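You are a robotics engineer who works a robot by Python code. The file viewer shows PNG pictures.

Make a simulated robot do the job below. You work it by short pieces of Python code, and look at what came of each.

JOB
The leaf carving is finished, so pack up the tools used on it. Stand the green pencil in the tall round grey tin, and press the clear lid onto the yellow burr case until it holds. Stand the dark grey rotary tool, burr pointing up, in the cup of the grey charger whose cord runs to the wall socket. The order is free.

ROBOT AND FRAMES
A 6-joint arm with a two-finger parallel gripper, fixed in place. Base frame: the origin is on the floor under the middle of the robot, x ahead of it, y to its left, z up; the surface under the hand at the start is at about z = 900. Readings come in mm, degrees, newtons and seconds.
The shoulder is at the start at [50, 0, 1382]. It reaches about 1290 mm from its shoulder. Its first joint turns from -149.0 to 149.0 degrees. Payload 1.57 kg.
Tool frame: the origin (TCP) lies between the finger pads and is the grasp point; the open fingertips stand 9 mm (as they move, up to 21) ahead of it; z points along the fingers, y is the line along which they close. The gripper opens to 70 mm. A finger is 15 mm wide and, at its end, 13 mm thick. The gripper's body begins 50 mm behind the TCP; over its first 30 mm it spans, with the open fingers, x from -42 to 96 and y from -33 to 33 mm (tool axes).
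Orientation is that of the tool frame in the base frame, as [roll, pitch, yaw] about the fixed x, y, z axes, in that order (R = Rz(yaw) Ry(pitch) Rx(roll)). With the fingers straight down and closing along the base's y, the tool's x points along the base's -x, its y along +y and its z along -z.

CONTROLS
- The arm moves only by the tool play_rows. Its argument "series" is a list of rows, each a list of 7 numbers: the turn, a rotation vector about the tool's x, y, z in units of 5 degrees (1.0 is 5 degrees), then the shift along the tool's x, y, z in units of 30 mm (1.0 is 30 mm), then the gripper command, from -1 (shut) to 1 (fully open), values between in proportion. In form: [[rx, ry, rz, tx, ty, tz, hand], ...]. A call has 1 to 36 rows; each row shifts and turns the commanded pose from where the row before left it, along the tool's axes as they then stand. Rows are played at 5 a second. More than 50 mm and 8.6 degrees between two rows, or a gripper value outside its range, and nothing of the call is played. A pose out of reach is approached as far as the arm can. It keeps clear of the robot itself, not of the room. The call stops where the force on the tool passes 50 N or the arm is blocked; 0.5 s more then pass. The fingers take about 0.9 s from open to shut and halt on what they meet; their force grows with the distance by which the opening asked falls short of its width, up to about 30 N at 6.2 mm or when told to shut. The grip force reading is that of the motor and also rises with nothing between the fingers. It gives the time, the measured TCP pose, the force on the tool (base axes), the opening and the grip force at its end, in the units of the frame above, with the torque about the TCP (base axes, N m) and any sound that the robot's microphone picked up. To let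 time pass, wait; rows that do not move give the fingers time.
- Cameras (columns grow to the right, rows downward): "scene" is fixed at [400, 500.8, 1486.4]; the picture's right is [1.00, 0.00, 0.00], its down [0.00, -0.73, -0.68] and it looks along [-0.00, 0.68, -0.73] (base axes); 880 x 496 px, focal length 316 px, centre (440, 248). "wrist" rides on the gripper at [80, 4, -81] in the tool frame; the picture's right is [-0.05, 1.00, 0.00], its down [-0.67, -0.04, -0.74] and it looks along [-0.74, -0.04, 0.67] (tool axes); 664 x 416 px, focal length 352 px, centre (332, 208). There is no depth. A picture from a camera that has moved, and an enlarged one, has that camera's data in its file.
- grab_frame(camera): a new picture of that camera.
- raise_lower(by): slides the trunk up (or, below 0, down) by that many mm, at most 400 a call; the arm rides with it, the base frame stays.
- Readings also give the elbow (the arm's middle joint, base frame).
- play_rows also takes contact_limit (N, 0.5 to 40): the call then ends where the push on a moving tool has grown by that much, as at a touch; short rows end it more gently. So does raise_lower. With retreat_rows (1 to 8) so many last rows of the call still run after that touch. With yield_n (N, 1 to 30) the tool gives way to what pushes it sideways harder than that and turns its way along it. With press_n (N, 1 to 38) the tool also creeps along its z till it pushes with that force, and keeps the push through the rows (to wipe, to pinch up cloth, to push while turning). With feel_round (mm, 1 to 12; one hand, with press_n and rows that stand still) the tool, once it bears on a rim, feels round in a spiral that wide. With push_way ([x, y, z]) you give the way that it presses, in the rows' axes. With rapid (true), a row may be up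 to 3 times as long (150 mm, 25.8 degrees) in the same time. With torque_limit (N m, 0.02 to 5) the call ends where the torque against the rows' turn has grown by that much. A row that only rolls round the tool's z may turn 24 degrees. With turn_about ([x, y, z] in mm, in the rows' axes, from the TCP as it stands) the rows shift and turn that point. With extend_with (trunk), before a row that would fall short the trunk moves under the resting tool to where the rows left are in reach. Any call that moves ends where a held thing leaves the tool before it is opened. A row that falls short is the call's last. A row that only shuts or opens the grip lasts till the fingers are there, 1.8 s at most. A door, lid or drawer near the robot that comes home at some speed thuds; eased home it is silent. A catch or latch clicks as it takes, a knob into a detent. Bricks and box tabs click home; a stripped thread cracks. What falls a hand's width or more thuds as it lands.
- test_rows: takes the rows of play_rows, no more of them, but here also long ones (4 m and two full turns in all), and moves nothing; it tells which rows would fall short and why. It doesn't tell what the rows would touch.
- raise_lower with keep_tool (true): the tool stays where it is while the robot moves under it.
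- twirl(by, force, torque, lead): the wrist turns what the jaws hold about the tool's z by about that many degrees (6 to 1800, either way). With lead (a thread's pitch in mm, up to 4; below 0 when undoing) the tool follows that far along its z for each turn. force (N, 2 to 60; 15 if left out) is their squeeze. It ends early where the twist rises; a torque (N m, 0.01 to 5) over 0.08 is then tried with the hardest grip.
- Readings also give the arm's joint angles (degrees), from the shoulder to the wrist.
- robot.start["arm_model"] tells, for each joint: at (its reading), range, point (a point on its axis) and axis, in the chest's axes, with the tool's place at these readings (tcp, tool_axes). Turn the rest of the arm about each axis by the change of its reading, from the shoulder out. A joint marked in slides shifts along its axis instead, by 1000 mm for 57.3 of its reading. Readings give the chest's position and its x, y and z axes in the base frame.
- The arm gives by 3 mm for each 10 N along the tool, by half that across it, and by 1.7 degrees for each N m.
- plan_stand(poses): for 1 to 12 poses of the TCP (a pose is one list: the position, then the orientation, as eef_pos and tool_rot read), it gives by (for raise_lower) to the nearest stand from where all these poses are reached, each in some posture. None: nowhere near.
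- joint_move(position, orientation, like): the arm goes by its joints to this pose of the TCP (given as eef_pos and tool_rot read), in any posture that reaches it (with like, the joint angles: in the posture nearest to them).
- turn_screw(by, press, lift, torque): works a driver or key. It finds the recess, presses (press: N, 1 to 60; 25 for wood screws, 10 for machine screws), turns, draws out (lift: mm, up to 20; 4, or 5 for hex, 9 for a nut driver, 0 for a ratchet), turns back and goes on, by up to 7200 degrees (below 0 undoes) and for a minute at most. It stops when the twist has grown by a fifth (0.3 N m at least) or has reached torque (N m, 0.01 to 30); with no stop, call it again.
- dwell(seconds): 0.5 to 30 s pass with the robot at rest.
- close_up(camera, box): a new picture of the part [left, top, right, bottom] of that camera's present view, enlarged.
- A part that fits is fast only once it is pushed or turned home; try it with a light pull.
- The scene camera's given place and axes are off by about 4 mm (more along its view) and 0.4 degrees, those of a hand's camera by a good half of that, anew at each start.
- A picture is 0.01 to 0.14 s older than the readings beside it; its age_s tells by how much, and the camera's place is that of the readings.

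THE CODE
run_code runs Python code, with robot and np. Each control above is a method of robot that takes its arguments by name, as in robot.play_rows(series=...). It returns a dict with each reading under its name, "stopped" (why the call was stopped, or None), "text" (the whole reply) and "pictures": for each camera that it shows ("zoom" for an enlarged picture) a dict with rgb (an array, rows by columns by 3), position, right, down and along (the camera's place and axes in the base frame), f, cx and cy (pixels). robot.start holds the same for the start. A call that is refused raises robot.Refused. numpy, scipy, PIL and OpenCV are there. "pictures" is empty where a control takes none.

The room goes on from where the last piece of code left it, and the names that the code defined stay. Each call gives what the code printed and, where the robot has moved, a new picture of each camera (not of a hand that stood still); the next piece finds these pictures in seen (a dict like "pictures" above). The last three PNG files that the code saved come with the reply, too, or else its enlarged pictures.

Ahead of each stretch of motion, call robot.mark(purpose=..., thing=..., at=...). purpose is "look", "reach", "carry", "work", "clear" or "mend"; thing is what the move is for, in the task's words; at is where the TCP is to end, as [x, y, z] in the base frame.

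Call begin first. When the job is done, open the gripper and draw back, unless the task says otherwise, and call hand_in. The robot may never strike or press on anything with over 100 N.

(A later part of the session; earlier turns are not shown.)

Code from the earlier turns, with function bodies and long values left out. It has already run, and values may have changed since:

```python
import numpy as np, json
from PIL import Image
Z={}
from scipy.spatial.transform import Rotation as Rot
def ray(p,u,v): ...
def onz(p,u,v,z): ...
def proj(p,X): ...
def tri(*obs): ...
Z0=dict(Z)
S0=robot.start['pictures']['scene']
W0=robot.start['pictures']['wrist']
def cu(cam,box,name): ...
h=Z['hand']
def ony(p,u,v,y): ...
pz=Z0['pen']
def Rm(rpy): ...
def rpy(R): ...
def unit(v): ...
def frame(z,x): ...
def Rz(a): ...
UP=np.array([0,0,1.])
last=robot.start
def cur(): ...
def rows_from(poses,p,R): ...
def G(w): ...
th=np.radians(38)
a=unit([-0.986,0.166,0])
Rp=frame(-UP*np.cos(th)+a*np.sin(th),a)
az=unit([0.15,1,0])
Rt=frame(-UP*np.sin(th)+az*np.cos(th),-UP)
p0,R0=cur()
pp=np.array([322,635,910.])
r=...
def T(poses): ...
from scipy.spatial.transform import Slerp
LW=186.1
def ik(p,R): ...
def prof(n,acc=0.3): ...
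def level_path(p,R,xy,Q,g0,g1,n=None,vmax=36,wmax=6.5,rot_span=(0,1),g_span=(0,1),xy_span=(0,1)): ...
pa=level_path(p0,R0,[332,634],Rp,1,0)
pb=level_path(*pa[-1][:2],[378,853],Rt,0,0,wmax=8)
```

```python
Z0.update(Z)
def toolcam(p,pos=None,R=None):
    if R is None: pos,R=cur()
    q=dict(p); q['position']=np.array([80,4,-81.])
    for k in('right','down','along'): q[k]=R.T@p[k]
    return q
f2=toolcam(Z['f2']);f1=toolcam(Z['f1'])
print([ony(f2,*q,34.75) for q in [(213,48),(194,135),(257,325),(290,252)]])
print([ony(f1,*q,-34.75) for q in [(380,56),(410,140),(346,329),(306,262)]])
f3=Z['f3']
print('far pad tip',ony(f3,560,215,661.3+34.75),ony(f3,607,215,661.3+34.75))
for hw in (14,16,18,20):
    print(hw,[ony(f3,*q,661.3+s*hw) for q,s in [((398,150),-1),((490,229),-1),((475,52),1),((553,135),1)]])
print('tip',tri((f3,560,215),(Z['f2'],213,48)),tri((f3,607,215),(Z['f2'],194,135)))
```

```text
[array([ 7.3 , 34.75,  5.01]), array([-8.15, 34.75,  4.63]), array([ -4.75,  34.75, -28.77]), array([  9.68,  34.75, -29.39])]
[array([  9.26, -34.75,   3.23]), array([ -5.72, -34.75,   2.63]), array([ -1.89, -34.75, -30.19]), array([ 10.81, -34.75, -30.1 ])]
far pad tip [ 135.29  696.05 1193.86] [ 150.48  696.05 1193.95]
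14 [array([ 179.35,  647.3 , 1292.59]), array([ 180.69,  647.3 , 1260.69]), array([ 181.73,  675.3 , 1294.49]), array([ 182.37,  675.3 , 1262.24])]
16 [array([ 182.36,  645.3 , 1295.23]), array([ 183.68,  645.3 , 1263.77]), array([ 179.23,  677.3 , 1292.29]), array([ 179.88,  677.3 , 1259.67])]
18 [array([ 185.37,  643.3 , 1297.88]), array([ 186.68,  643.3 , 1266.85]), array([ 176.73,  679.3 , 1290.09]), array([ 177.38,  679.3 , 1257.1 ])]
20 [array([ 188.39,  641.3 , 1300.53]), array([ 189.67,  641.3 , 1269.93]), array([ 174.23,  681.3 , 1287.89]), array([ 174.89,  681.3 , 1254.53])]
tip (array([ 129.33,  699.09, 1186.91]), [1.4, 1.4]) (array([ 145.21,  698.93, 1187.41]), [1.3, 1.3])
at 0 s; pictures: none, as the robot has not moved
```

```python
LOG=[]
def show(r):
    global last
    last=r
    print({k:r[k] for k in r if k not in('pictures','text','chest axes','elbow')})
def snap(name,tiles=False):
    d={'name':name,'read':last,'Pc':Pc.copy(),'Rc':Rc.copy()}
    d['wrist']=robot.grab_frame(camera='wrist')['pictures']['wrist']
    d['scene']=robot.grab_frame(camera='scene')['pictures']['scene']
    if tiles:
        d['wt']=[robot.close_up(camera='wrist',box=[x,y,x+222,y+139])['pictures']['zoom'] for y in (0,138,277) for x in (0,221,442)]
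    LOG.append(d); return d
Pc=np.array([134.9,661.3,1196.1]);Rc=Rm([180,0,180]);Gc=1.0
snap('start',True)
ST=[robot.close_up(camera='scene',box=[x,y,x+220,y+124])['pictures']['zoom'] for y in (200,286,372) for x in (150,340,530)]
def lift(by,**k):
    global Pc
    z0=last['eef_pos'][2]
    r=robot.raise_lower(by=float(by),**k); show(r)
    if r['stopped'] is None: Pc=Pc+[0,0,by]
    else: Pc=np.array([Pc[0],Pc[1],r['eef_pos'][2]]); print(r['text'])
    print('Pc',Pc); return r
def play(path,**k):
    global Pc,Rc,Gc
    r=robot.play_rows(series=rows_from(path,Pc,Rc),**k); show(r)
    Pc,Rc,Gc=path[-1][0].copy(),path[-1][1].copy(),path[-1][2]
    p,R=cur(); print('err',p-Pc,Rot.from_matrix(R@Rc.T).as_rotvec(degrees=True))
    if r['stopped'] is not None: print(r['text']); Pc,Rc=p,R
    return r
robot.mark(purpose='reach',thing='green pencil',at=[334,634,921])
lift(-215)
snap('low1',True);
```

```text
{'stopped': None, 'clock': 3.0, 'eef_pos': [133.9, 661.4, 980.4], 'tool_rot': [-179.9, 0.0, -180.0], 'ft_force': [0.2, -0.3, 1.4], 'torque': [0.0, 0.01, -0.02], 'gripper_width': 69.5, 'grasp_force': 0.0, 'joint angles': [-82.7, 0.0, 5.6, 5.1, 0.0, -90.0, 82.7], 'trunk travel left (down, up)': [-662.0, 308.0], 'chest position': [0.2, -0.3, 1167.4]}
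Pc [134.9 661.3 981.1]
at 3 s; pictures: scene, wrist, 076_zoom.png, 077_zoom.png, 078_zoom.png
```

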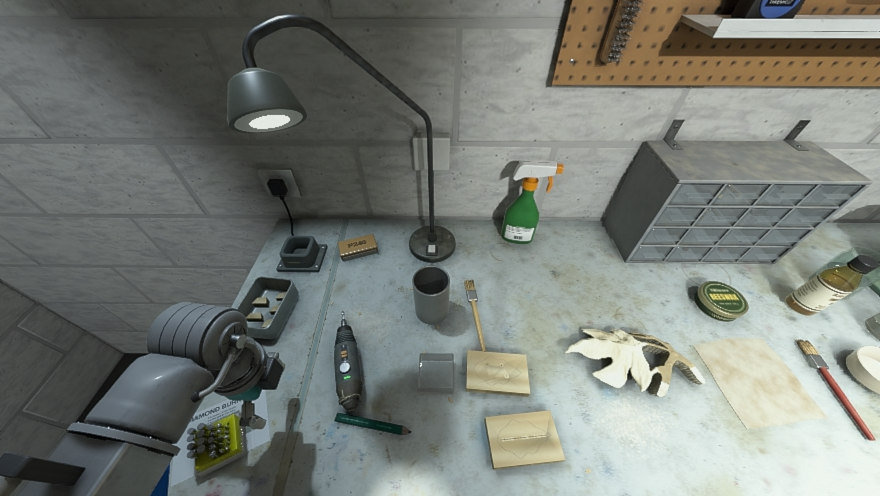

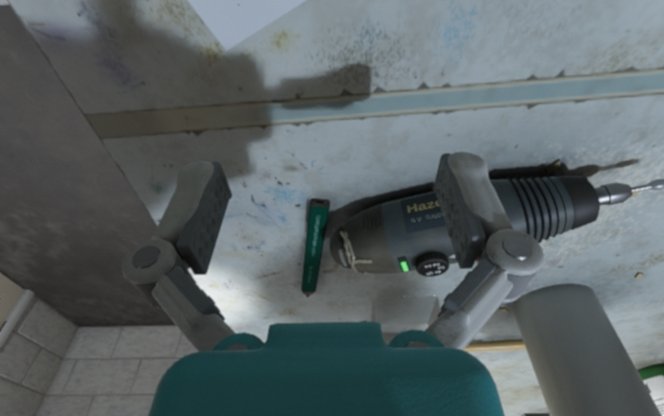

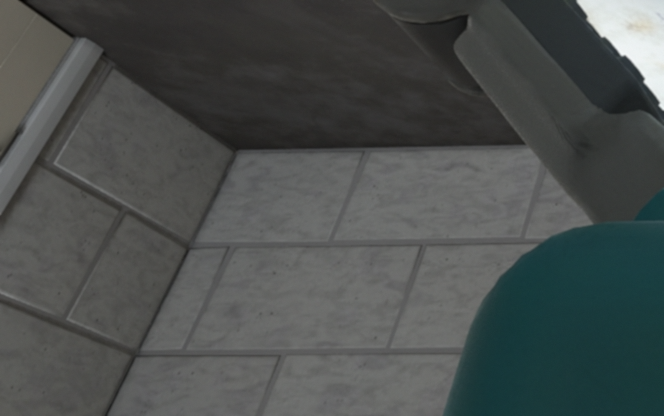

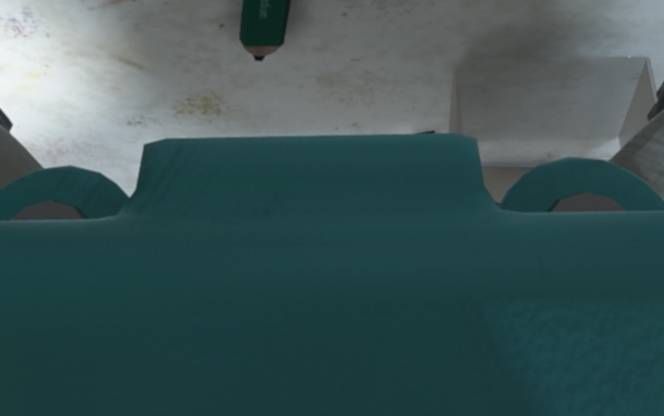

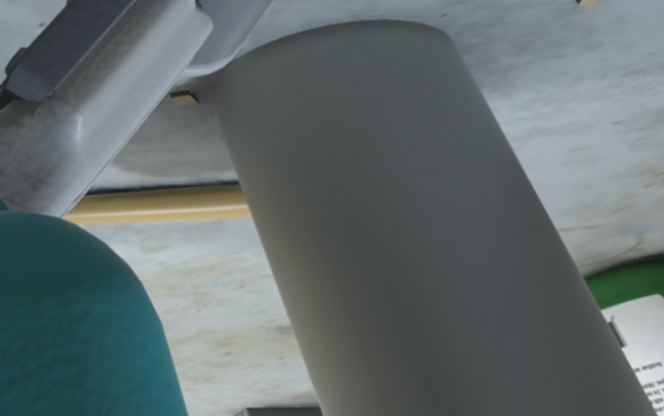

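```python
th=np.radians(32)
a=unit([-0.985,0.173,0])
Rp=frame(-UP*np.cos(th)+a*np.sin(th),a)
pa=level_path(Pc,Rc,[333.8,634.3],Rp,Gc,G(34))
print(len(pa),T(level_path(*cur(),[333.8,634.3],Rp,Gc,G(34))))
play(pa)
snap('prepen',True)
Image.fromarray(LOG[-1]['wt'][1]['rgb']).save('a.png');Image.fromarray(LOG[-1]['wt'][4]['rgb']).save('b.png')
```

```text
8 every row is in reach
{'stopped': None, 'clock': 5.1, 'eef_pos': [332.9, 634.1, 1010.1], 'tool_rot': [-179.9, -32.0, 169.8], 'ft_force': [-0.8, 0.2, 0.0], 'torque': [0.03, -0.03, -0.01], 'gripper_width': 34.0, 'grasp_force': 0.0, 'joint angles': [-58.4, 0.0, 7.2, 6.8, 30.1, -101.3, 71.6], "joints allow a turn about the tool's z of": [100.0, -240.0], 'trunk travel left (down, up)': [-662.0, 308.0], 'chest position': [-0.2, 0.7, 1167.1]}
err [-0.9  -0.2   0.72] [-0.08  0.01 -0.19]
at 5 s; pictures: scene, wrist, a.png, b.png
```

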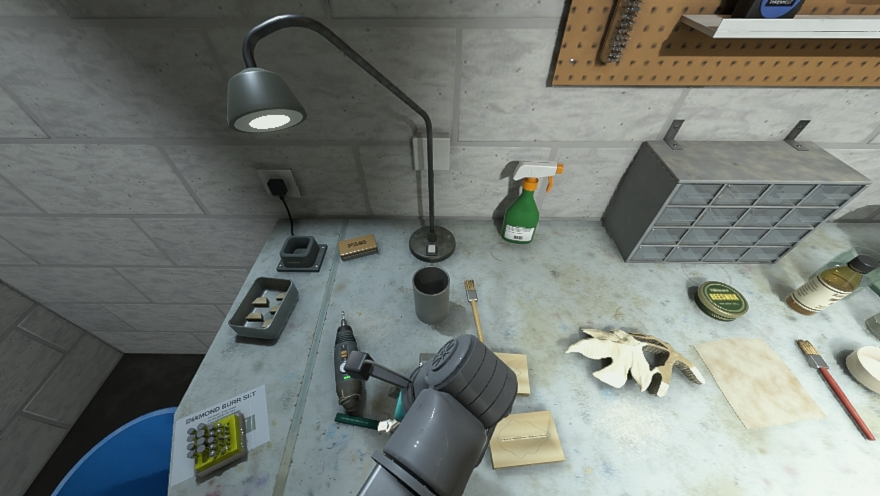

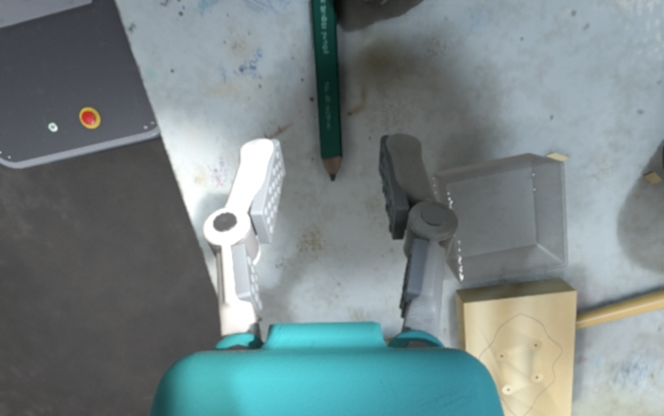

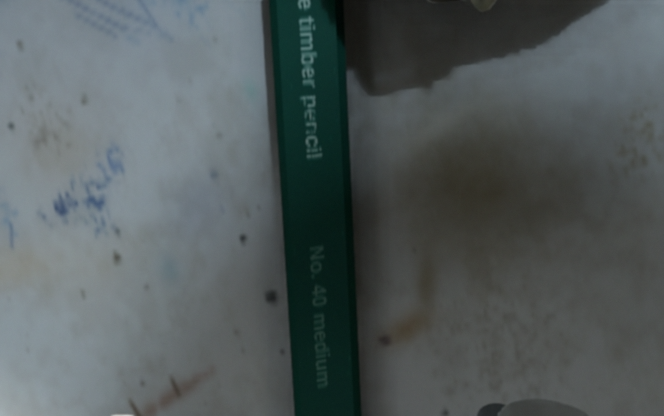

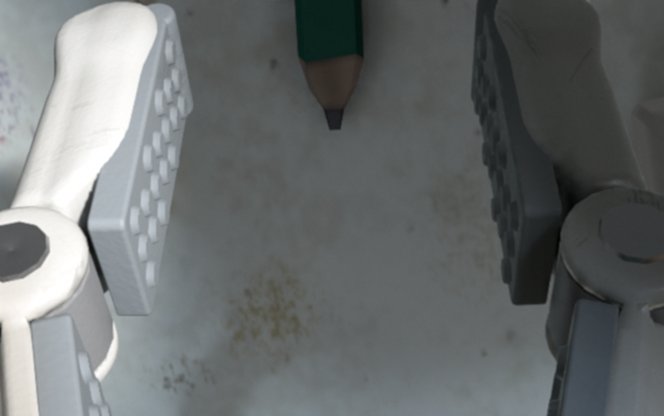

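```python
import cv2
from scipy.optimize import least_squares
def camR(p): return np.stack([p['right'],p['down'],p['along']],1)
def orthoR(M):
    u,_,v=np.linalg.svd(M); return u@v
for d in LOG:
    R=Rm(d['read']['tool_rot']);p=np.array(d['read']['eef_pos'])
    print(d['name'],R.T@(d['wrist']['position']-p),np.round((R.T@camR(d['wrist'])).T.ravel(),4).tolist())
RTC=orthoR(np.mean([Rm(d['read']['tool_rot']).T@camR(d['wrist']) for d in LOG],0)); PTC=np.array([80,4,-81.])
RS=orthoR(camR(S0));PS=np.array(S0['position'])
CAL={'w':np.zeros(6),'s':np.zeros(6),'zb':898.,'pose':{}}
def rv(v): return Rot.from_rotvec(v,degrees=True).as_matrix()
def toolpose(i,cal=None):
    cal=cal or CAL; d=LOG[i]
    R=orthoR(camR(d['wrist']))@RTC.T
    p=0.5*(np.array(d['read']['eef_pos'])+d['wrist']['position']-R@PTC)
    e=cal['pose'].get(i,np.zeros(6))
    return p+e[:3],rv(e[3:])@R
def campose(i,cal=None):
    cal=cal or CAL
    if i=='s': return PS+RS@cal['s'][:3],RS@rv(cal['s'][3:])
    p,R=toolpose(i,cal); return p+R@(PTC+RTC@cal['w'][:3]),R@RTC@rv(cal['w'][3:])
def fix(pic,i):
    if i!='s' and i<0: i=len(LOG)+i
    o,R=campose(i); q=dict(pic); q['position']=o;q['right'],q['down'],q['along']=R.T; return q
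def ortho(tiles,i,z,ext,res):
    xs=np.arange(ext[0],ext[1],res);ys=np.arange(ext[3],ext[2],-res)
    X=np.stack([*np.meshgrid(xs,ys),np.full((len(ys),len(xs)),z)],-1).astype(np.float32)
    out=np.zeros((len(ys),len(xs),3),np.uint8);hp=np.zeros(out.shape[:2],np.float32);m=np.zeros(out.shape[:2],bool)
    for t in tiles:
        q=fix(t,i);uv=proj(q,X).astype(np.float32);H,W=t['rgb'].shape[:2]
        ok=(uv[...,0]>1)&(uv[...,0]<W-1)&(uv[...,1]>1)&(uv[...,1]<H-1)&((X-q['position'])@q['along']>0)
        if not ok.any(): continue
        im=cv2.remap(np.ascontiguousarray(t['rgb']),uv[...,0]-.5,uv[...,1]-.5,cv2.INTER_LINEAR,borderMode=cv2.BORDER_REPLICATE)
        g=np.log(im.astype(np.float32).mean(2)+10)
        h_=cv2.GaussianBlur(g,(0,0),0.5/res)-cv2.GaussianBlur(g,(0,0),2.0/res)
        out[ok]=im[ok];hp[ok]=h_[ok];m|=ok
    return out,hp,m,xs,ys
EXT=[0,640,520,1100];RES=0.4
MATCH=[]
def tiles_of(i): return ST if i=='s' else LOG[i]['wt']
def ncoord(i,X):
    o,R=campose(i);d=R.T@(X-o);return d[:2]/d[2]
def match(i,j,O,sr=14,hw=30,thr=0.62):
    _,A,mA,xs,ys=O[i];_,B,mB,_,_=O[j];out=[]
    for r in range(hw+sr,A.shape[0]-hw-sr,hw+10):
        for c in range(hw+sr,A.shape[1]-hw-sr,hw+10):
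            if mA[r-hw:r+hw,c-hw:c+hw].mean()<.97 or mB[r-hw:r+hw,c-hw:c+hw].mean()<.97: continue
            t=A[r-hw:r+hw,c-hw:c+hw]
            if t.std()>0.035 or t.std()<0.003: continue
            s=cv2.matchTemplate(B[r-hw-sr:r+hw+sr,c-hw-sr:c+hw+sr],t,cv2.TM_CCOEFF_NORMED)
            y,x=np.unravel_index(s.argmax(),s.shape)
            if s[y,x]<thr or min(x,y)<1 or max(x,y)>2*sr-1: continue
            hxx=s[y,x-1]+s[y,x+1]-2*s[y,x];hyy=s[y-1,x]+s[y+1,x]-2*s[y,x];hxy=(s[y+1,x+1]+s[y-1,x-1]-s[y+1,x-1]-s[y-1,x+1])/4
            Hs=np.array([[hxx,hxy],[hxy,hyy]]);ev=np.linalg.eigvalsh(-Hs)
            if ev[0]<0.25*ev[1]: continue
            dd=-np.linalg.solve(Hs,[(s[y,x+1]-s[y,x-1])/2,(s[y+1,x]-s[y-1,x])/2])
            X=np.array([xs[c],ys[r],CAL['zb']]);Y=X+np.array([(x+dd[0]-sr)*RES,-(y+dd[1]-sr)*RES,0])
            out.append((i,j,ncoord(i,X),ncoord(j,Y)))
    return out
def solve():
    ids=sorted({k for m in MATCH for k in m[:2] if k!='s'})
    grp={}
    for i,j,a_,b_ in MATCH: grp.setdefault((i,j),[]).append([*a_,*b_])
    grp={k:np.array(v) for k,v in grp.items()}
    def unpack(x): return {'w':x[:6],'s':x[6:12],'zb':x[12],'pose':{k:x[13+6*n:19+6*n] for n,k in enumerate(ids)}}
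    def hit(cp,n,z):
        d=np.c_[n,np.ones(len(n))]@cp[1].T; return (cp[0]+d*((z-cp[0][2])/d[:,2:3]))[:,:2]
    def f(x,raw=False):
        c=unpack(x);cp={k:campose(k,c) for k in ids+['s']}
        e={k:hit(cp[k[0]],v[:,:2],c['zb'])-hit(cp[k[1]],v[:,2:],c['zb']) for k,v in grp.items()}
        if raw: return e
        E=np.concatenate(list(e.values()))/0.2;n=np.linalg.norm(E,axis=1,keepdims=True)+1e-9
        E=E*np.sqrt(2*np.log1p(n**2/2))/n
        return np.r_[E.ravel(),x[:6]/[2,2,3.5,.25,.25,.25],x[6:12]/[3.5,3.5,6,.4,.4,.4],(x[12]-900)/5,x[13:]/np.tile([.45,.45,.45,.06,.06,.06],len(ids))]
    x0=np.r_[CAL['w'],CAL['s'],CAL['zb'],np.concatenate([CAL['pose'].get(k,np.zeros(6)) for k in ids])]
    r=least_squares(f,x0);CAL.update(unpack(r.x));sd=np.sqrt(np.diag(np.linalg.inv(r.jac.T@r.jac)))
    print('w',CAL['w'],sd[:6]);print('s',CAL['s'],sd[6:12]);print('zb',CAL['zb'],sd[12])
    print({k:v for k,v in CAL['pose'].items()})
    print({k:(len(v),round(float(np.median(np.linalg.norm(v,axis=1))),2)) for k,v in f(r.x,True).items()})
def recal(ids,sr=14):
    global MATCH,O
    O={i:ortho(tiles_of(i),i,CAL['zb'],EXT,RES) for i in ['s']+ids}
    ks=['s']+ids;MATCH=[]
    for n,i in enumerate(ks):
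        for j in ks[n+1:]: MATCH+=match(i,j,O,sr)
    solve()
import time;t0=time.time()
recal([0,1,2],20);print(time.time()-t0)
Image.fromarray(np.hstack([O[k][0][500:,:1300] for k in('s',2)])).resize((1600,585)).save('a.png')
```

```text
start [ 80.6    3.96 -79.41] [-0.0524, 0.9986, -0.0027, -0.6664, -0.037, -0.7446, -0.7437, -0.0372, 0.6675]
low1 [ 80.     5.06 -79.41] [-0.0531, 0.9986, -0.0017, -0.6672, -0.0367, -0.744, -0.7431, -0.0383, 0.6682]
prepen [ 79.4    4.69 -77.51] [-0.0521, 0.9987, 0.0007, -0.6657, -0.0342, -0.7454, -0.7444, -0.0392, 0.6666]
w [-0.13 -1.67  0.28 -0.04 -0.08 -0.18] [1.8  1.06 1.22 0.04 0.07 0.08]
s [-2.   -0.5  -3.09 -0.18 -0.22 -0.28] [1.1  1.52 2.23 0.02 0.07 0.07]
zb 899.4772629340715 1.0568829582313624
{0: array([ 0.11, -0.21, -0.17, -0.04,  0.02, -0.01]), 1: array([-0.03,  0.11,  0.02, -0.  , -0.05,  0.03]), 2: array([-0.04,  0.11,  0.15,  0.02,  0.02, -0.04])}
{('s', 0): (290, 0.06), ('s', 1): (102, 0.1), ('s', 2): (89, 0.06), (0, 1): (92, 0.07), (0, 2): (83, 0.04), (1, 2): (19, 0.05)}
11.91189980506897
at 5 s; pictures: a.png
```

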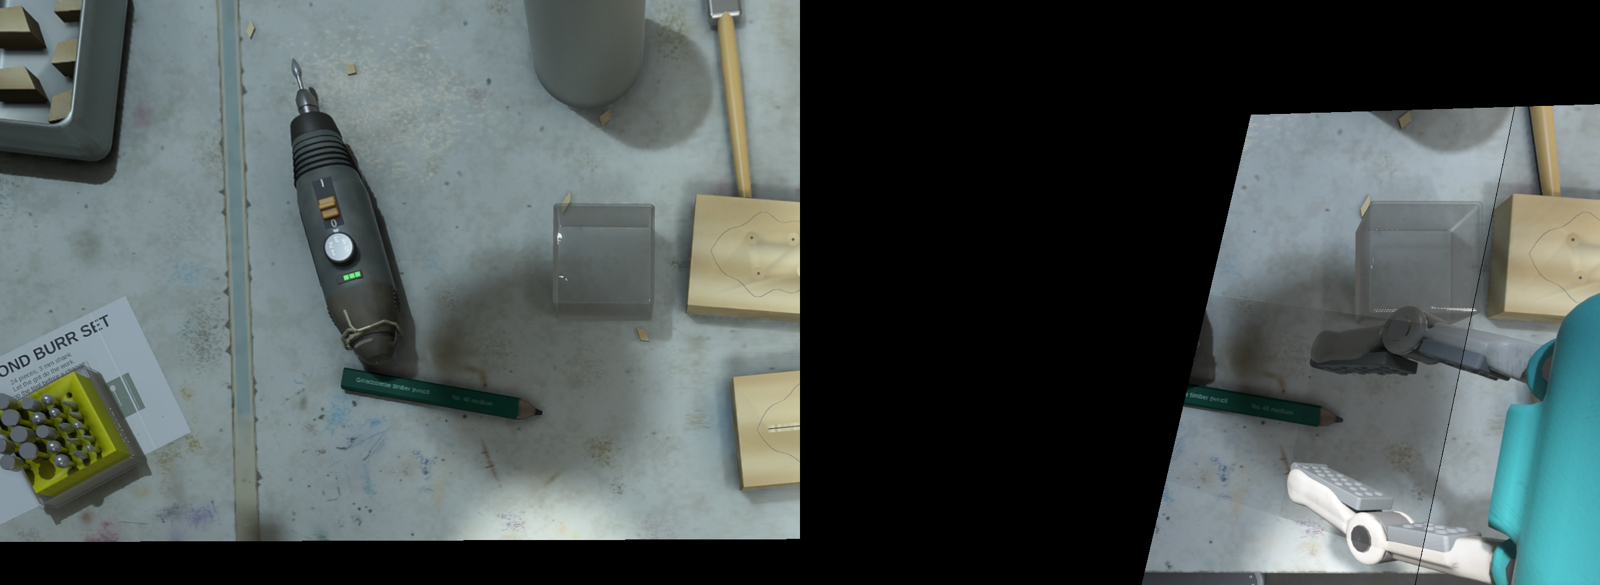

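```python
PTC=np.array([80,4.4,-79.3]);solve()
w1=fix(LOG[2]['wt'][1],2);w4=fix(LOG[2]['wt'][4],2);pz=fix(Z0['pen'],'s');wp=fix(Z0['wpen'],0)
print('tip',tri((pz,757,359),(w4,335,129),(wp,248,380)))
print('text l',tri((pz,423,289),(w1,315,159),(wp,266,215)))
print('butt corners',tri((pz,190,210),(wp,302,50)),tri((pz,167,274),(wp,257,48)))
print('edges',[onz(w1,*q,904) for q in [(270,5),(344,5),(294,410),(359,410)]],[onz(w4,*q,904) for q in [(299,60),(363,55)]])
print('finger start',tri((fix(f3,'s'),560,215),(fix(Z0['f2'],0),213,48)),tri((fix(f3,'s'),607,215),(fix(Z0['f2'],0),194,135)),toolpose(0)[0])
cu('scene',[360,395,430,445],'a')
cu('wrist',[225,120,345,195],'b');
```

```text
w [-0.07 -1.26 -0.11 -0.04 -0.08 -0.18] [1.8  1.06 1.22 0.04 0.07 0.08]
s [-2.1  -0.49 -2.62 -0.18 -0.22 -0.28] [1.1  1.52 2.23 0.02 0.07 0.07]
zb 899.2755115838607 1.0569185959361351
{0: array([ 0.1 , -0.2 , -0.19, -0.04,  0.02, -0.01]), 1: array([-0.04,  0.11,  0.06, -0.  , -0.05,  0.03]), 2: array([-0.02,  0.1 ,  0.13,  0.02,  0.02, -0.04])}
{('s', 0): (290, 0.06), ('s', 1): (102, 0.1), ('s', 2): (89, 0.06), (0, 1): (92, 0.07), (0, 2): (83, 0.04), (1, 2): (19, 0.05)}
tip (array([350.05, 627.95, 902.57]), [0.3, 0.3, 0.0])
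text l (array([277.12, 640.24, 905.87]), [0.2, 0.2, 0.2])
butt corners (array([222.15, 655.68, 904.43]), [0.1, 0.1]) (array([220.37, 642.27, 905.68]), [0.3, 0.3])
edges [array([250.02, 637.81, 904.  ]), array([253.05, 650.93, 904.  ]), array([321.53, 625.63, 904.  ]), array([324.34, 638.39, 904.  ])] [array([334.01, 623.78, 904.  ]), array([335.79, 636.76, 904.  ])]
finger start (array([ 125.87,  696.53, 1188.41]), [0.1, 0.1]) (array([ 141.5 ,  696.59, 1188.61]), [0.1, 0.1]) [ 134.    661.64 1196.16]
at 5 s; pictures: a.png, b.png
```

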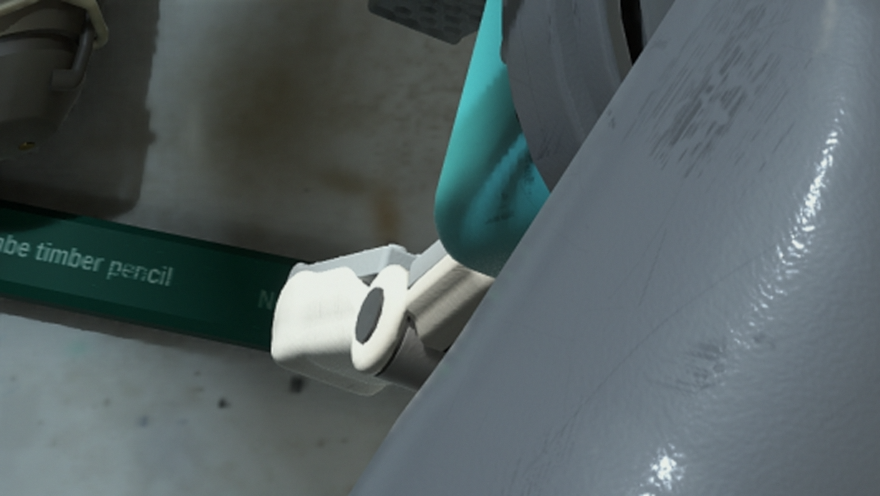

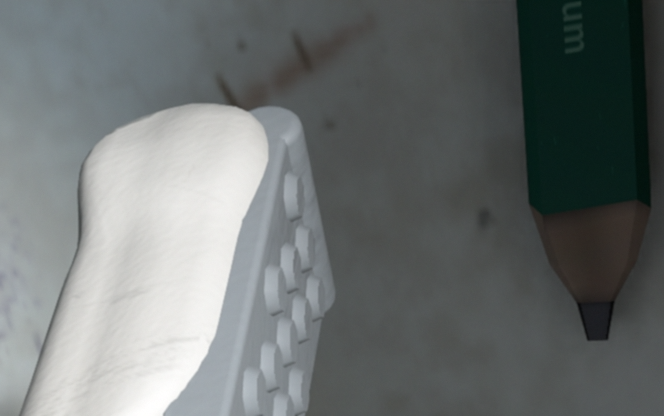

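```python
def tcam(pic):
    q=dict(pic);q['position']=PTC+RTC@CAL['w'][:3];q['right'],q['down'],q['along']=(RTC@rv(CAL['w'][3:])).T;return q
def onx(p,u,v,x):
    o,d=ray(p,u,v); return o+d*(x-o[0])/d[0]
b=tcam(Z['b']);w4t=tcam(LOG[2]['wt'][4])
print('w34 left',[ony(b,*q,-17.2) for q in [(297,115),(335,300)]],'right',[ony(w4t,*q,17.2) for q in [(472,95),(512,304)]],'left base',ony(w4t,152,315,-17.2))
print('w70',[ony(tcam(Z0['f2']),*q,34.9) for q in [(213,48),(194,135),(257,325)]],[ony(tcam(Z0['f1']),*q,-34.9) for q in [(380,56),(410,140),(346,329)]])
W2=tcam(LOG[2]['wrist']);W1=tcam(LOG[1]['wrist'])
print('pivots',onx(W1,146,256,11),onx(W1,515,248,11),onx(W2,225,221,11),onx(W2,434,214,11))
print(toolpose(2)[0])
```

```text
w34 left [array([  9.77, -17.2 ,  16.11]), array([ -5.4 , -17.2 ,  16.23])] right [array([-8.93, 17.2 , 20.65]), array([ -0.31,  17.2 , -18.43])] left base [ -0.09 -17.2  -18.66]
w70 [array([ 7.97, 34.9 ,  7.96]), array([-7.48, 34.9 ,  7.53]), array([ -3.62,  34.9 , -26.23])] [array([  9.72, -34.9 ,   6.01]), array([ -5.38, -34.9 ,   5.44]), array([ -1.83, -34.9 , -27.36])]
pivots [ 11.   -45.12 -29.6 ] [ 11.    43.7  -30.26] [ 11.   -27.6  -19.13] [ 11.    27.01 -19.01]
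[ 332.73  634.31 1009.32]
at 5 s; pictures: none, as the robot has not moved
```

```python
robot.mark(purpose='reach',thing='green pencil',at=[332,631,922])
r=lift(-87.7)
if r['stopped'] is None and abs(r['ft_force'][2])<4:
    q=Pc+[-0.7,-3.6,0]
    play([(q,Rc,G(26)),(q,Rc,-1)])
snap('pengrip',True)
cu('wrist',[242,80,422,200],'a');
```

```text
{'stopped': None, 'clock': 6.6, 'eef_pos': [332.7, 633.9, 921.3], 'tool_rot': [-179.9, -32.0, 169.8], 'ft_force': [-0.2, -0.7, -0.1], 'torque': [-0.03, 0.03, 0.02], 'gripper_width': 34.0, 'grasp_force': 0.0, 'joint angles': [-58.4, 0.0, 7.2, 6.8, 30.1, -101.3, 71.6], 'trunk travel left (down, up)': [-574.0, 396.0], 'chest position': [0.5, -0.3, 1079.6]}
Pc [333.8  634.3  921.68]
{'stopped': None, 'clock': 7.7, 'eef_pos': [333.7, 630.2, 921.4], 'tool_rot': [-179.9, -31.9, 169.7], 'ft_force': [-0.1, 0.5, 1.0], 'torque': [0.02, 0.0, 0.01], 'gripper_width': 13.6, 'grasp_force': 29.7, 'joint angles': [-58.2, 0.0, 7.1, 6.7, 30.1, -101.3, 71.4], "joints allow a turn about the tool's z of": [100.0, -240.0], 'trunk travel left (down, up)': [-574.0, 396.0], 'chest position': [0.5, -0.3, 1079.6]}
err [ 0.6  -0.5  -0.28] [-0.1  -0.08 -0.29]
at 8 s; pictures: scene, wrist, a.png
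```

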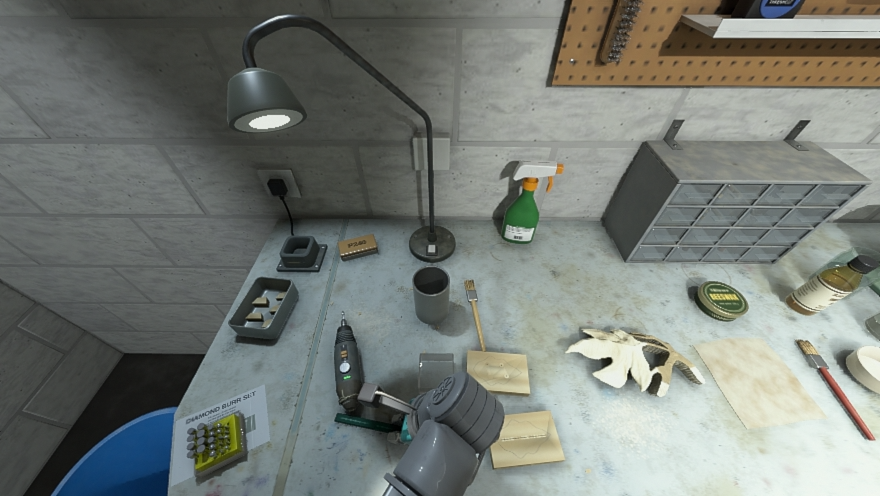

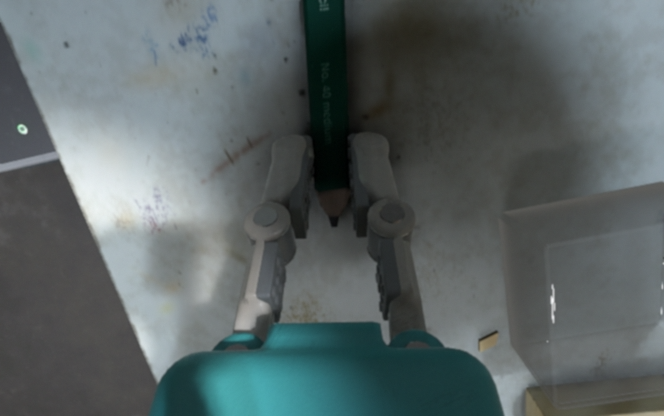

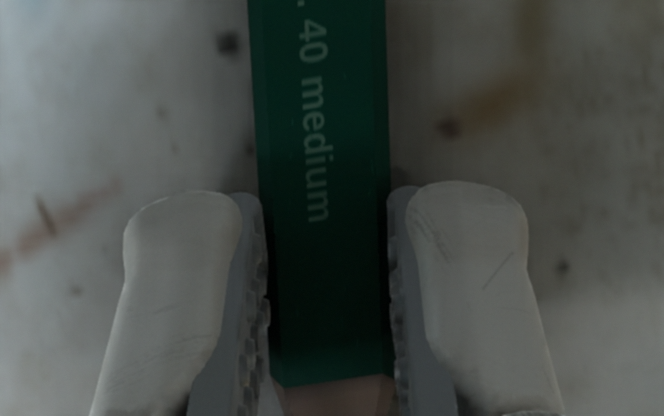

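```python
tp,tR=toolpose(3)
butt_t=tR.T@(np.array([221.3,649,902.6])-tp);tip_t=tR.T@(np.array([350,628,902.6])-tp);print(butt_t,tip_t)
t=fix(Z0['tin'],'s');wt_=fix(Z0['wtin'],0)
pts=[(t,q) for q in [(315,160),(549,160),(432,65),(432,254),(346,95),(518,97)]]+[(wt_,q) for q in [(383,249),(465,298),(298,270),(440,264),(432,346),(366,380)]]
r=least_squares(lambda x:[np.linalg.norm(onz(p,*q,x[2])[:2]-x[:2])-x[3] for p,q in pts],[380,862,1000,36]);print(r.x,r.fun)
TIN=r.x
az=unit([np.cos(np.radians(68)),np.sin(np.radians(68)),0]);e=np.radians(32+8)
Rt=frame(-UP*np.sin(e)+az*np.cos(e),-UP)
bt=np.array([*TIN[:2],TIN[2]+18])-az*4
pt=bt-Rt@butt_t;print('tcp',pt,ik(pt,Rt))
dz=(pt[2]-LW*Rt[2,2])-(Pc[2]-LW*Rc[2,2]);print(dz)
pb=level_path(Pc+[0,0,dz],Rc,pt,Rt,-1,-1,wmax=8)
for q,Q,g in pb: print(q,'butt',q+Q@butt_t,'cam',q+Q@[105,0,-80],ik(q,Q)[0])
```

```text
[86.01 -0.58 76.33] [-24.69   1.55   7.43]
[ 377.52  862.23 1003.54   35.55] [ 0.11  0.66  0.86  0.19  0.94  0.11 -0.19  0.38 -0.15 -1.29 -0.53 -1.09]
tcp [ 374.29  855.78 1136.49] (array([ -69.48,  772.65, 1256.11,   -1.76,  -40.02,    2.3 ]), array([ 320.89,  723.6 , 1256.11]))
176.60979489509032
[ 333.52  633.01 1097.1 ] butt [ 221.81  650.93 1076.55] cam [ 285.8   639.61 1219.99] [ -58.41  722.95 1256.11   29.52 -100.91   70.44]
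[ 334.76  639.76 1093.79] butt [ 223.41  654.48 1069.13] cam [ 282.    641.98 1214.77] [ -58.98  725.87 1256.11   27.81  -99.54   68.14]
[ 336.7   650.37 1089.09] butt [ 226.47  660.29 1057.88] cam [ 276.49  645.47 1206.46] [ -59.86  730.03 1256.11   25.21  -97.3    64.63]
[ 339.19  663.96 1084.05] butt [ 231.35  668.18 1044.34] cam [ 270.36  649.61 1195.78] [ -60.95  734.66 1256.11   22.01  -94.25   60.29]
[ 342.01  679.38 1079.72] butt [ 238.16  677.83 1030.37] cam [ 264.8   654.   1183.74] [ -62.14  739.05 1256.11   18.58  -90.6    55.57]
[ 344.93  695.35 1076.87] butt [ 246.56  688.7  1017.7 ] cam [ 260.73  658.38 1171.57] [ -63.31  742.76 1256.11   15.25  -86.62   50.88]
[ 347.85  711.31 1075.73] butt [ 256.23  700.57 1007.07] cam [ 258.51  662.81 1159.94] [ -64.4   745.8  1256.11   12.12  -82.47   46.34]
[ 350.77  727.28 1076.32] butt [267.07 713.5  998.69] cam [ 258.24  667.49 1149.04] [ -65.41  748.32 1256.11    9.22  -78.17   41.92]
[ 353.7   743.24 1078.63] butt [278.92 727.54 992.69] cam [ 259.96  672.63 1139.06] [ -66.32  750.51 1256.11    6.55  -73.73   37.56]
[ 356.62  759.21 1082.62] butt [291.62 742.74 989.19] cam [ 263.7   678.41 1130.2 ] [ -67.13  752.54 1256.11    4.14  -69.18   33.2 ]
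[ 359.54  775.17 1088.21] butt [305.01 759.1  988.25] cam [ 269.45  685.02 1122.59] [ -67.83  754.61 1256.11    2.    -64.52   28.8 ]
[ 362.46  791.14 1095.31] butt [318.89 776.62 989.89] cam [ 277.15  692.63 1116.4 ] [ -68.41  756.92 1256.11    0.2   -59.77   24.26]
[ 365.38  807.1  1103.79] butt [333.06 795.27 994.07] cam [ 286.72  701.39 1111.71] [ -68.87  759.65 1256.11   -1.21  -54.95   19.52]
[ 368.2   822.52 1113.15] butt [ 346.85  814.31 1000.46] cam [ 297.63  711.05 1108.7 ] [ -69.19  762.87 1256.11   -2.09  -50.24   14.62]
[ 370.69  836.11 1122.23] butt [ 358.92  831.88 1007.92] cam [ 308.49  720.64 1107.32] [ -69.37  766.34 1256.11   -2.39  -46.06    9.95]
[ 372.63  846.72 1129.77] butt [ 368.22  846.09 1014.87] cam [ 317.71  728.85 1107.09] [ -69.45  769.53 1256.11   -2.23  -42.79    5.98]
[ 373.87  853.47 1134.75] butt [ 374.05  855.32 1019.78] cam [ 323.88  734.41 1107.32] [ -69.47  771.82 1256.11   -1.91  -40.73    3.26]
[ 374.29  855.78 1136.49] butt [ 376.02  858.52 1021.54] cam [ 326.05  736.38 1107.48] [ -69.48  772.65 1256.11   -1.76  -40.02    2.3 ]
at 8 s; pictures: none, as the robot has not moved
```

```python
az=unit([np.cos(np.radians(70)),np.sin(np.radians(70)),0])
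Rt=frame(-UP*np.sin(e)+az*np.cos(e),-UP)
bt=np.array([*TIN[:2],TIN[2]+21])-az*4
pt=bt-Rt@butt_t
dz=(pt[2]-LW*Rt[2,2])-(Pc[2]-LW*Rc[2,2]);print(dz)
robot.mark(purpose='carry',thing='green pencil',at=[float(pt[0]),float(pt[1]),1019])
lift(dz)
snap('penup',True)
pb=level_path(Pc,Rc,pt,Rt,-1,-1,wmax=8.2,rot_span=(0,0.88))
for q,Q,g in pb[-8:]: print(q,'butt',q+Q@butt_t,ik(q,Q)[1])
cu('wrist',[242,80,422,200],'a');
```

```text
179.60979489509032
{'stopped': None, 'clock': 10.2, 'eef_pos': [332.6, 629.3, 1101.0], 'tool_rot': [-179.9, -31.9, 169.7], 'ft_force': [-0.4, 0.2, -0.4], 'torque': [-0.01, -0.02, -0.03], 'gripper_width': 13.6, 'grasp_force': 29.9, 'joint angles': [-58.2, 0.0, 7.1, 6.7, 30.0, -101.3, 71.4], 'trunk travel left (down, up)': [-754.0, 216.0], 'chest position': [0.2, -0.3, 1260.2]}
Pc [ 333.1   630.7  1101.29]
[ 361.74  786.28 1107.34] butt [329.79 774.08 997.56] [ 323.25  685.69 1259.11]
[ 364.39  800.65 1117.26] butt [ 344.03  792.5  1004.38] [ 320.49  688.47 1259.11]
[ 367.01  814.89 1128.14] butt [ 358.    811.83 1013.55] [ 319.68  691.44 1259.11]
[ 369.45  828.16 1139.05] butt [ 370.7   830.72 1024.09] [ 320.71  694.58 1259.11]
[ 371.55  839.56 1139.49] butt [ 373.19  842.35 1024.54] [ 322.79  705.59 1259.11]
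[ 373.16  848.3  1139.49] butt [ 374.8   851.1  1024.54] [ 324.4   714.34 1259.11]
[ 374.17  853.8  1139.49] butt [ 375.81  856.59 1024.54] [ 325.41  719.84 1259.11]
[ 374.52  855.67 1139.49] butt [ 376.15  858.47 1024.54] [ 325.76  721.71 1259.11]
at 10 s; pictures: scene, wrist, a.png
```

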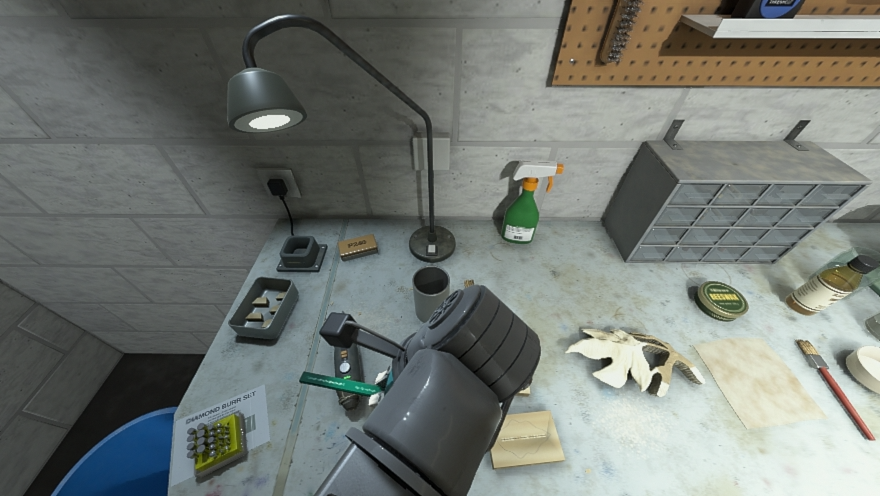

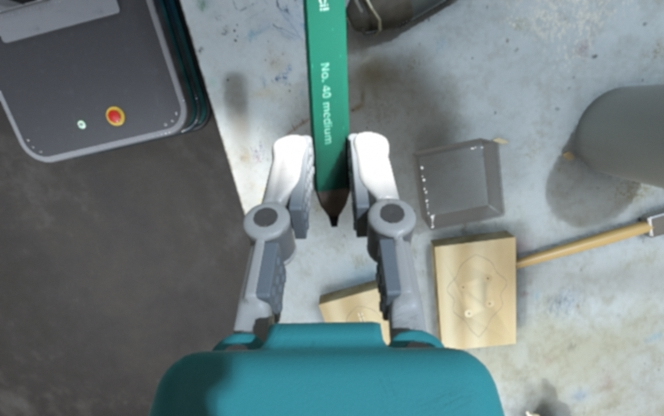

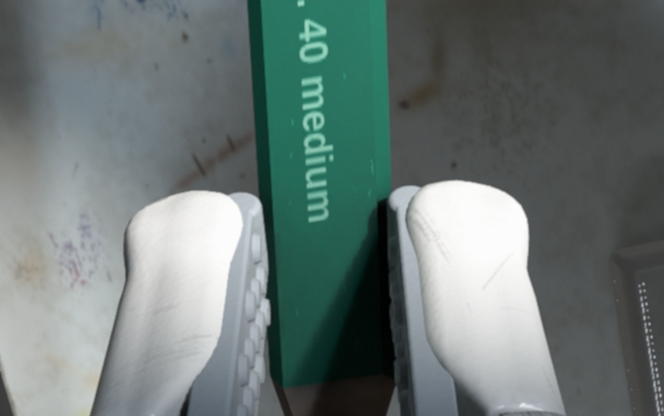

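```python
_P=np.r_[0,prof(400)]
def sm(t,sp): return float(np.interp(np.clip((t-sp[0])/(sp[1]-sp[0]),0,1),np.linspace(0,1,401),_P))
def level_path(p,R,xy,Q,g0,g1,n=None,vmax=36,wmax=6.5,rot_span=(0,1),g_span=(0,1),xy_span=(0,1)):
    wz=p[2]-LW*R[2,2]; xy=np.array(xy[:2],float)
    sl=Slerp([0,1],Rot.from_matrix([R,Q]))
    for m in ([n] if n else range(2,37)):
        out=[]
        for t in np.arange(1,m+1)/m:
            Ri=sl(min(1,sm(t,rot_span))).as_matrix(); q=p[:2]+(xy-p[:2])*sm(t,xy_span)
            out.append((np.array([*q,wz+LW*Ri[2,2]]),Ri,g0+(g1-g0)*sm(t,g_span)))
        rw=np.array(rows_from(out,p,R))
        if np.linalg.norm(rw[:,:3],axis=1).max()*5<=wmax and np.linalg.norm(rw[:,3:6],axis=1).max()*30<=vmax: break
    return out
pb=level_path(Pc,Rc,pt,Rt,-1,-1,wmax=8.3,rot_span=(0,0.88))
print(len(pb),robot.test_rows(series=rows_from(pb,Pc,Rc))['text'])
for q,Q,g in pb[-8:]: print('butt',q+Q@butt_t,np.linalg.norm((q+Q@butt_t)[:2]-TIN[:2]))
assert all((q+Q@butt_t)[2]>TIN[2]+14 or np.linalg.norm((q+Q@butt_t)[:2]-TIN[:2])>55 for q,Q,g in pb)
play(pb)
snap('overtin',True)
cu('scene',[370,200,490,330],'a');
```

```text
20 every row is in reach
butt [332.84 775.09 999.1 ] 97.92980134581775
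butt [ 346.33  793.51 1006.02] 75.46224806565233
butt [ 358.03  811.9  1013.57] 53.968766034653555
butt [ 367.    828.61 1020.02] 35.225930139581735
butt [ 372.61  842.03 1023.88] 20.790061887971536
butt [ 374.8   851.11 1024.54] 11.44890641090582
butt [ 375.81  856.6  1024.54] 5.8857693420284205
butt [ 376.15  858.47 1024.54] 4.000000000000368
Traceback (most recent call last):
  File "code19", line 18, in <module>
    assert all((q+Q@butt_t)[2]>TIN[2]+14 or np.linalg.norm((q+Q@butt_t)[:2]-TIN[:2])>55 for q,Q,g in pb)
           ~~~^^^^^^^^^^^^^^^^^^^^^^^^^^^^^^^^^^^^^^^^^^^^^^^^^^^^^^^^^^^^^^^^^^^^^^^^^^^^^^^^^^^^^^^^^^
AssertionError
at 10 s; pictures: scene, wrist
```

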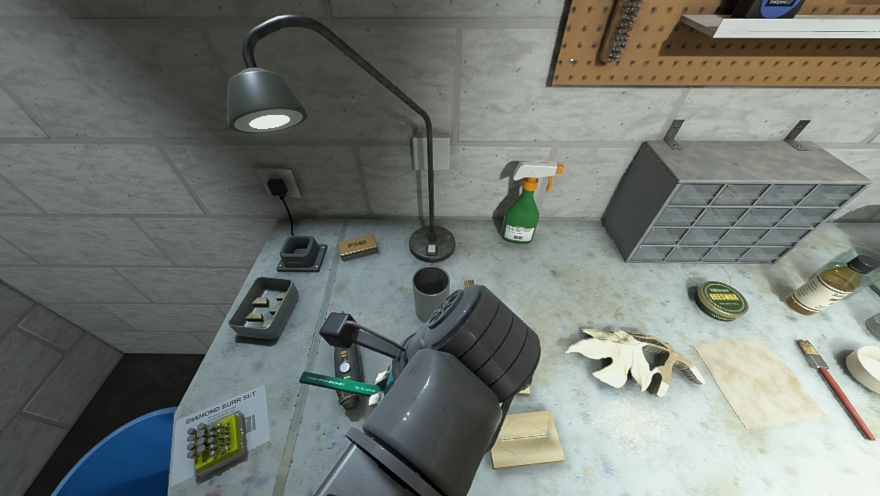

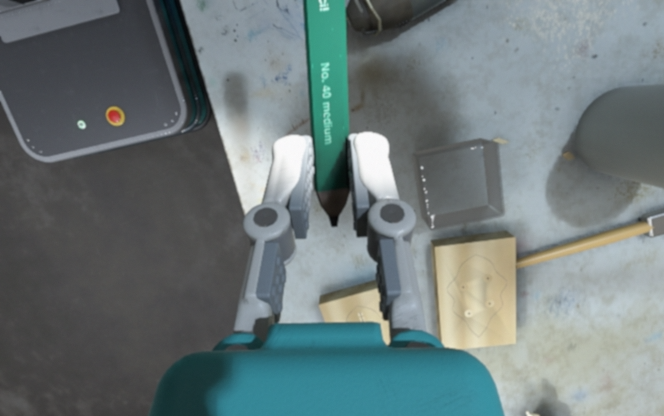

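```python
pb=level_path(Pc,Rc,pt,Rt,-1,-1,wmax=8.3,rot_span=(0,0.82))
assert all((q+Q@butt_t)[2]>TIN[2]+14 or np.linalg.norm((q+Q@butt_t)[:2]-TIN[:2])>55 for q,Q,g in pb)
play(pb)
snap('overtin',True)
cu('scene',[370,200,490,330],'a');
tp,tR=toolpose(len(LOG)-1);print(proj(fix(Z['a'],'s'),tp+tR@butt_t),proj(fix(Z['a'],'s'),tp+tR@tip_t))
```

```text
{'stopped': None, 'clock': 14.7, 'eef_pos': [374.0, 855.6, 1138.4], 'tool_rot': [-179.8, 49.9, -110.1], 'ft_force': [0.3, -0.3, -0.1], 'torque': [-0.02, 0.0, 0.02], 'gripper_width': 13.6, 'grasp_force': 29.9, 'joint angles': [-69.2, 0.0, 8.6, 8.2, 0.5, -40.2, -0.8], "joints allow a turn about the tool's z of": [170.0, -170.0], 'trunk travel left (down, up)': [-754.0, 216.0], 'chest position': [0.1, -0.3, 1260.7]}
err [-0.52 -0.07 -1.09] [-0.14 -0.09 -0.25]
[438.31 287.66] [442.38  62.51]
at 15 s; pictures: scene, wrist, a.png
```

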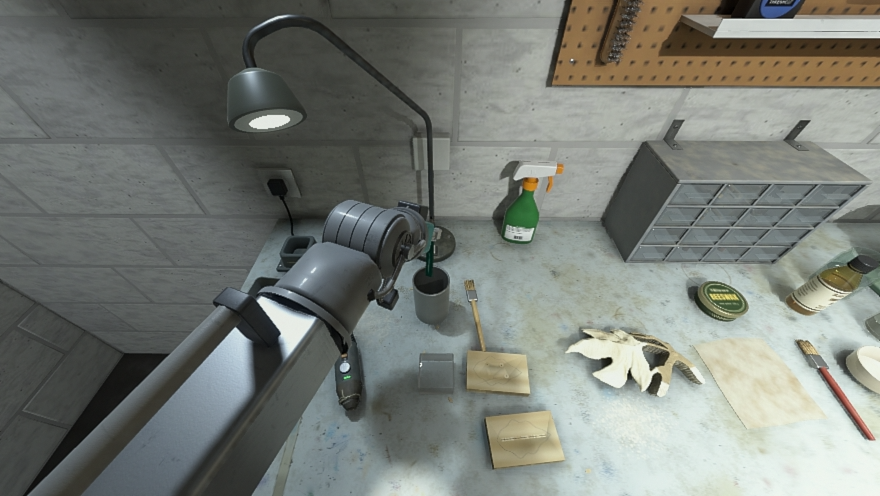

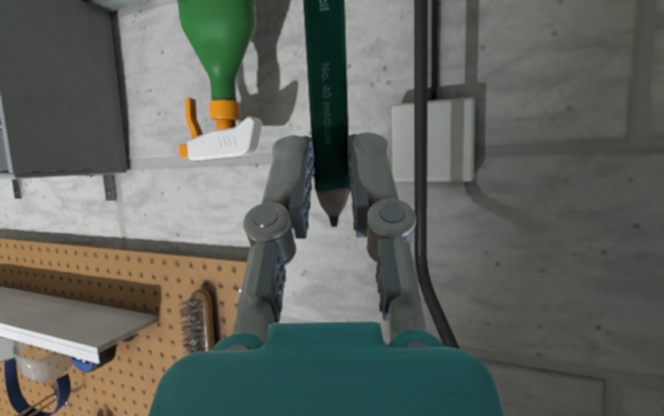

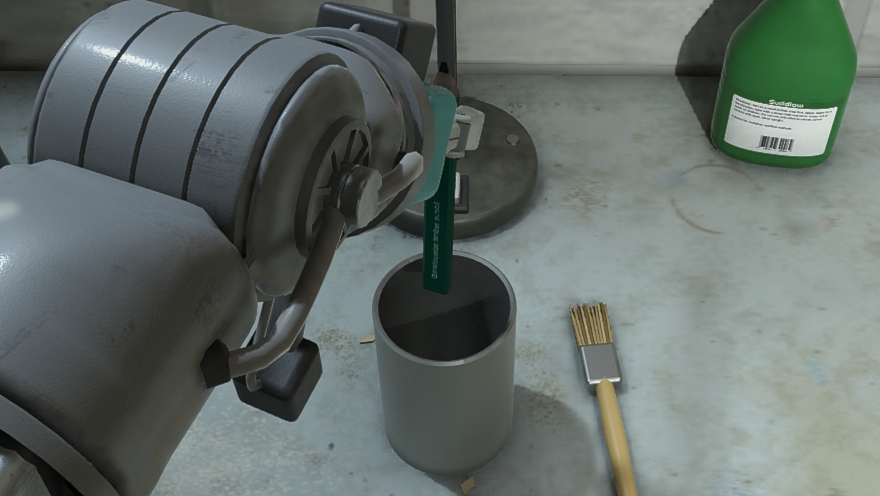

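```python
r=lift(-108)
if r['stopped'] is None and abs(r['ft_force'][2])<2.5:
    r=lift(-14,contact_limit=2.0)
snap('intin')
cu('wrist',[242,80,422,200],'b');cu('scene',[370,230,490,350],'a');
```

```text
{'stopped': None, 'clock': 16.5, 'eef_pos': [373.8, 856.5, 1032.1], 'tool_rot': [-179.8, 49.9, -110.2], 'ft_force': [-0.1, -0.2, -0.3], 'torque': [0.03, 0.01, -0.01], 'gripper_width': 13.6, 'grasp_force': 29.5, 'joint angles': [-69.2, 0.0, 8.6, 8.2, 0.6, -40.1, -0.9], 'trunk travel left (down, up)': [-646.0, 324.0], 'chest position': [-1.3, 1.5, 1152.2]}
Pc [ 374.52  855.67 1031.49]
{'stopped': 'the force on the tool changed by as much as was asked; the commanded pose is now the measured one', 'clock': 18.2, 'eef_pos': [373.8, 856.4, 1017.9], 'tool_rot': [-179.7, 50.0, -110.1], 'ft_force': [0.0, -0.2, 3.0], 'torque': [0.03, 0.01, 0.0], 'gripper_width': 13.6, 'grasp_force': 30.1, 'joint angles': [-69.2, 0.0, 8.6, 8.2, 0.5, -39.9, -0.8], 'trunk travel left (down, up)': [-633.0, 337.0], 'chest position': [-0.3, -0.1, 1137.1]}
clock: 18.2
eef_pos: [373.8, 856.4, 1017.9]
tool_rot: [-179.7, 50.0, -110.1]
ft_force: [0.0, -0.2, 3.0]
torque: [0.03, 0.01, 0.0]
gripper_width: 13.6
grasp_force: 30.1
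joint angles: [-69.2, 0.0, 8.6, 8.2, 0.5, -39.9, -0.8]
elbow: [289.0, 627.7, 1137.0]
trunk travel left (down, up): [-633.0, 337.0]
chest position: [-0.3, -0.1, 1137.1]
chest axes: [[1.0, 0.0, 0.0001], [0.0, 1.0, 0.0001], [-0.0001, -0.0001, 1.0]]
stopped: the force on the tool changed by as much as was asked; the commanded pose is now the measured one
Pc [ 374.52  855.67 1017.9 ]
at 18 s; pictures: scene, wrist, b.png, a.png
```

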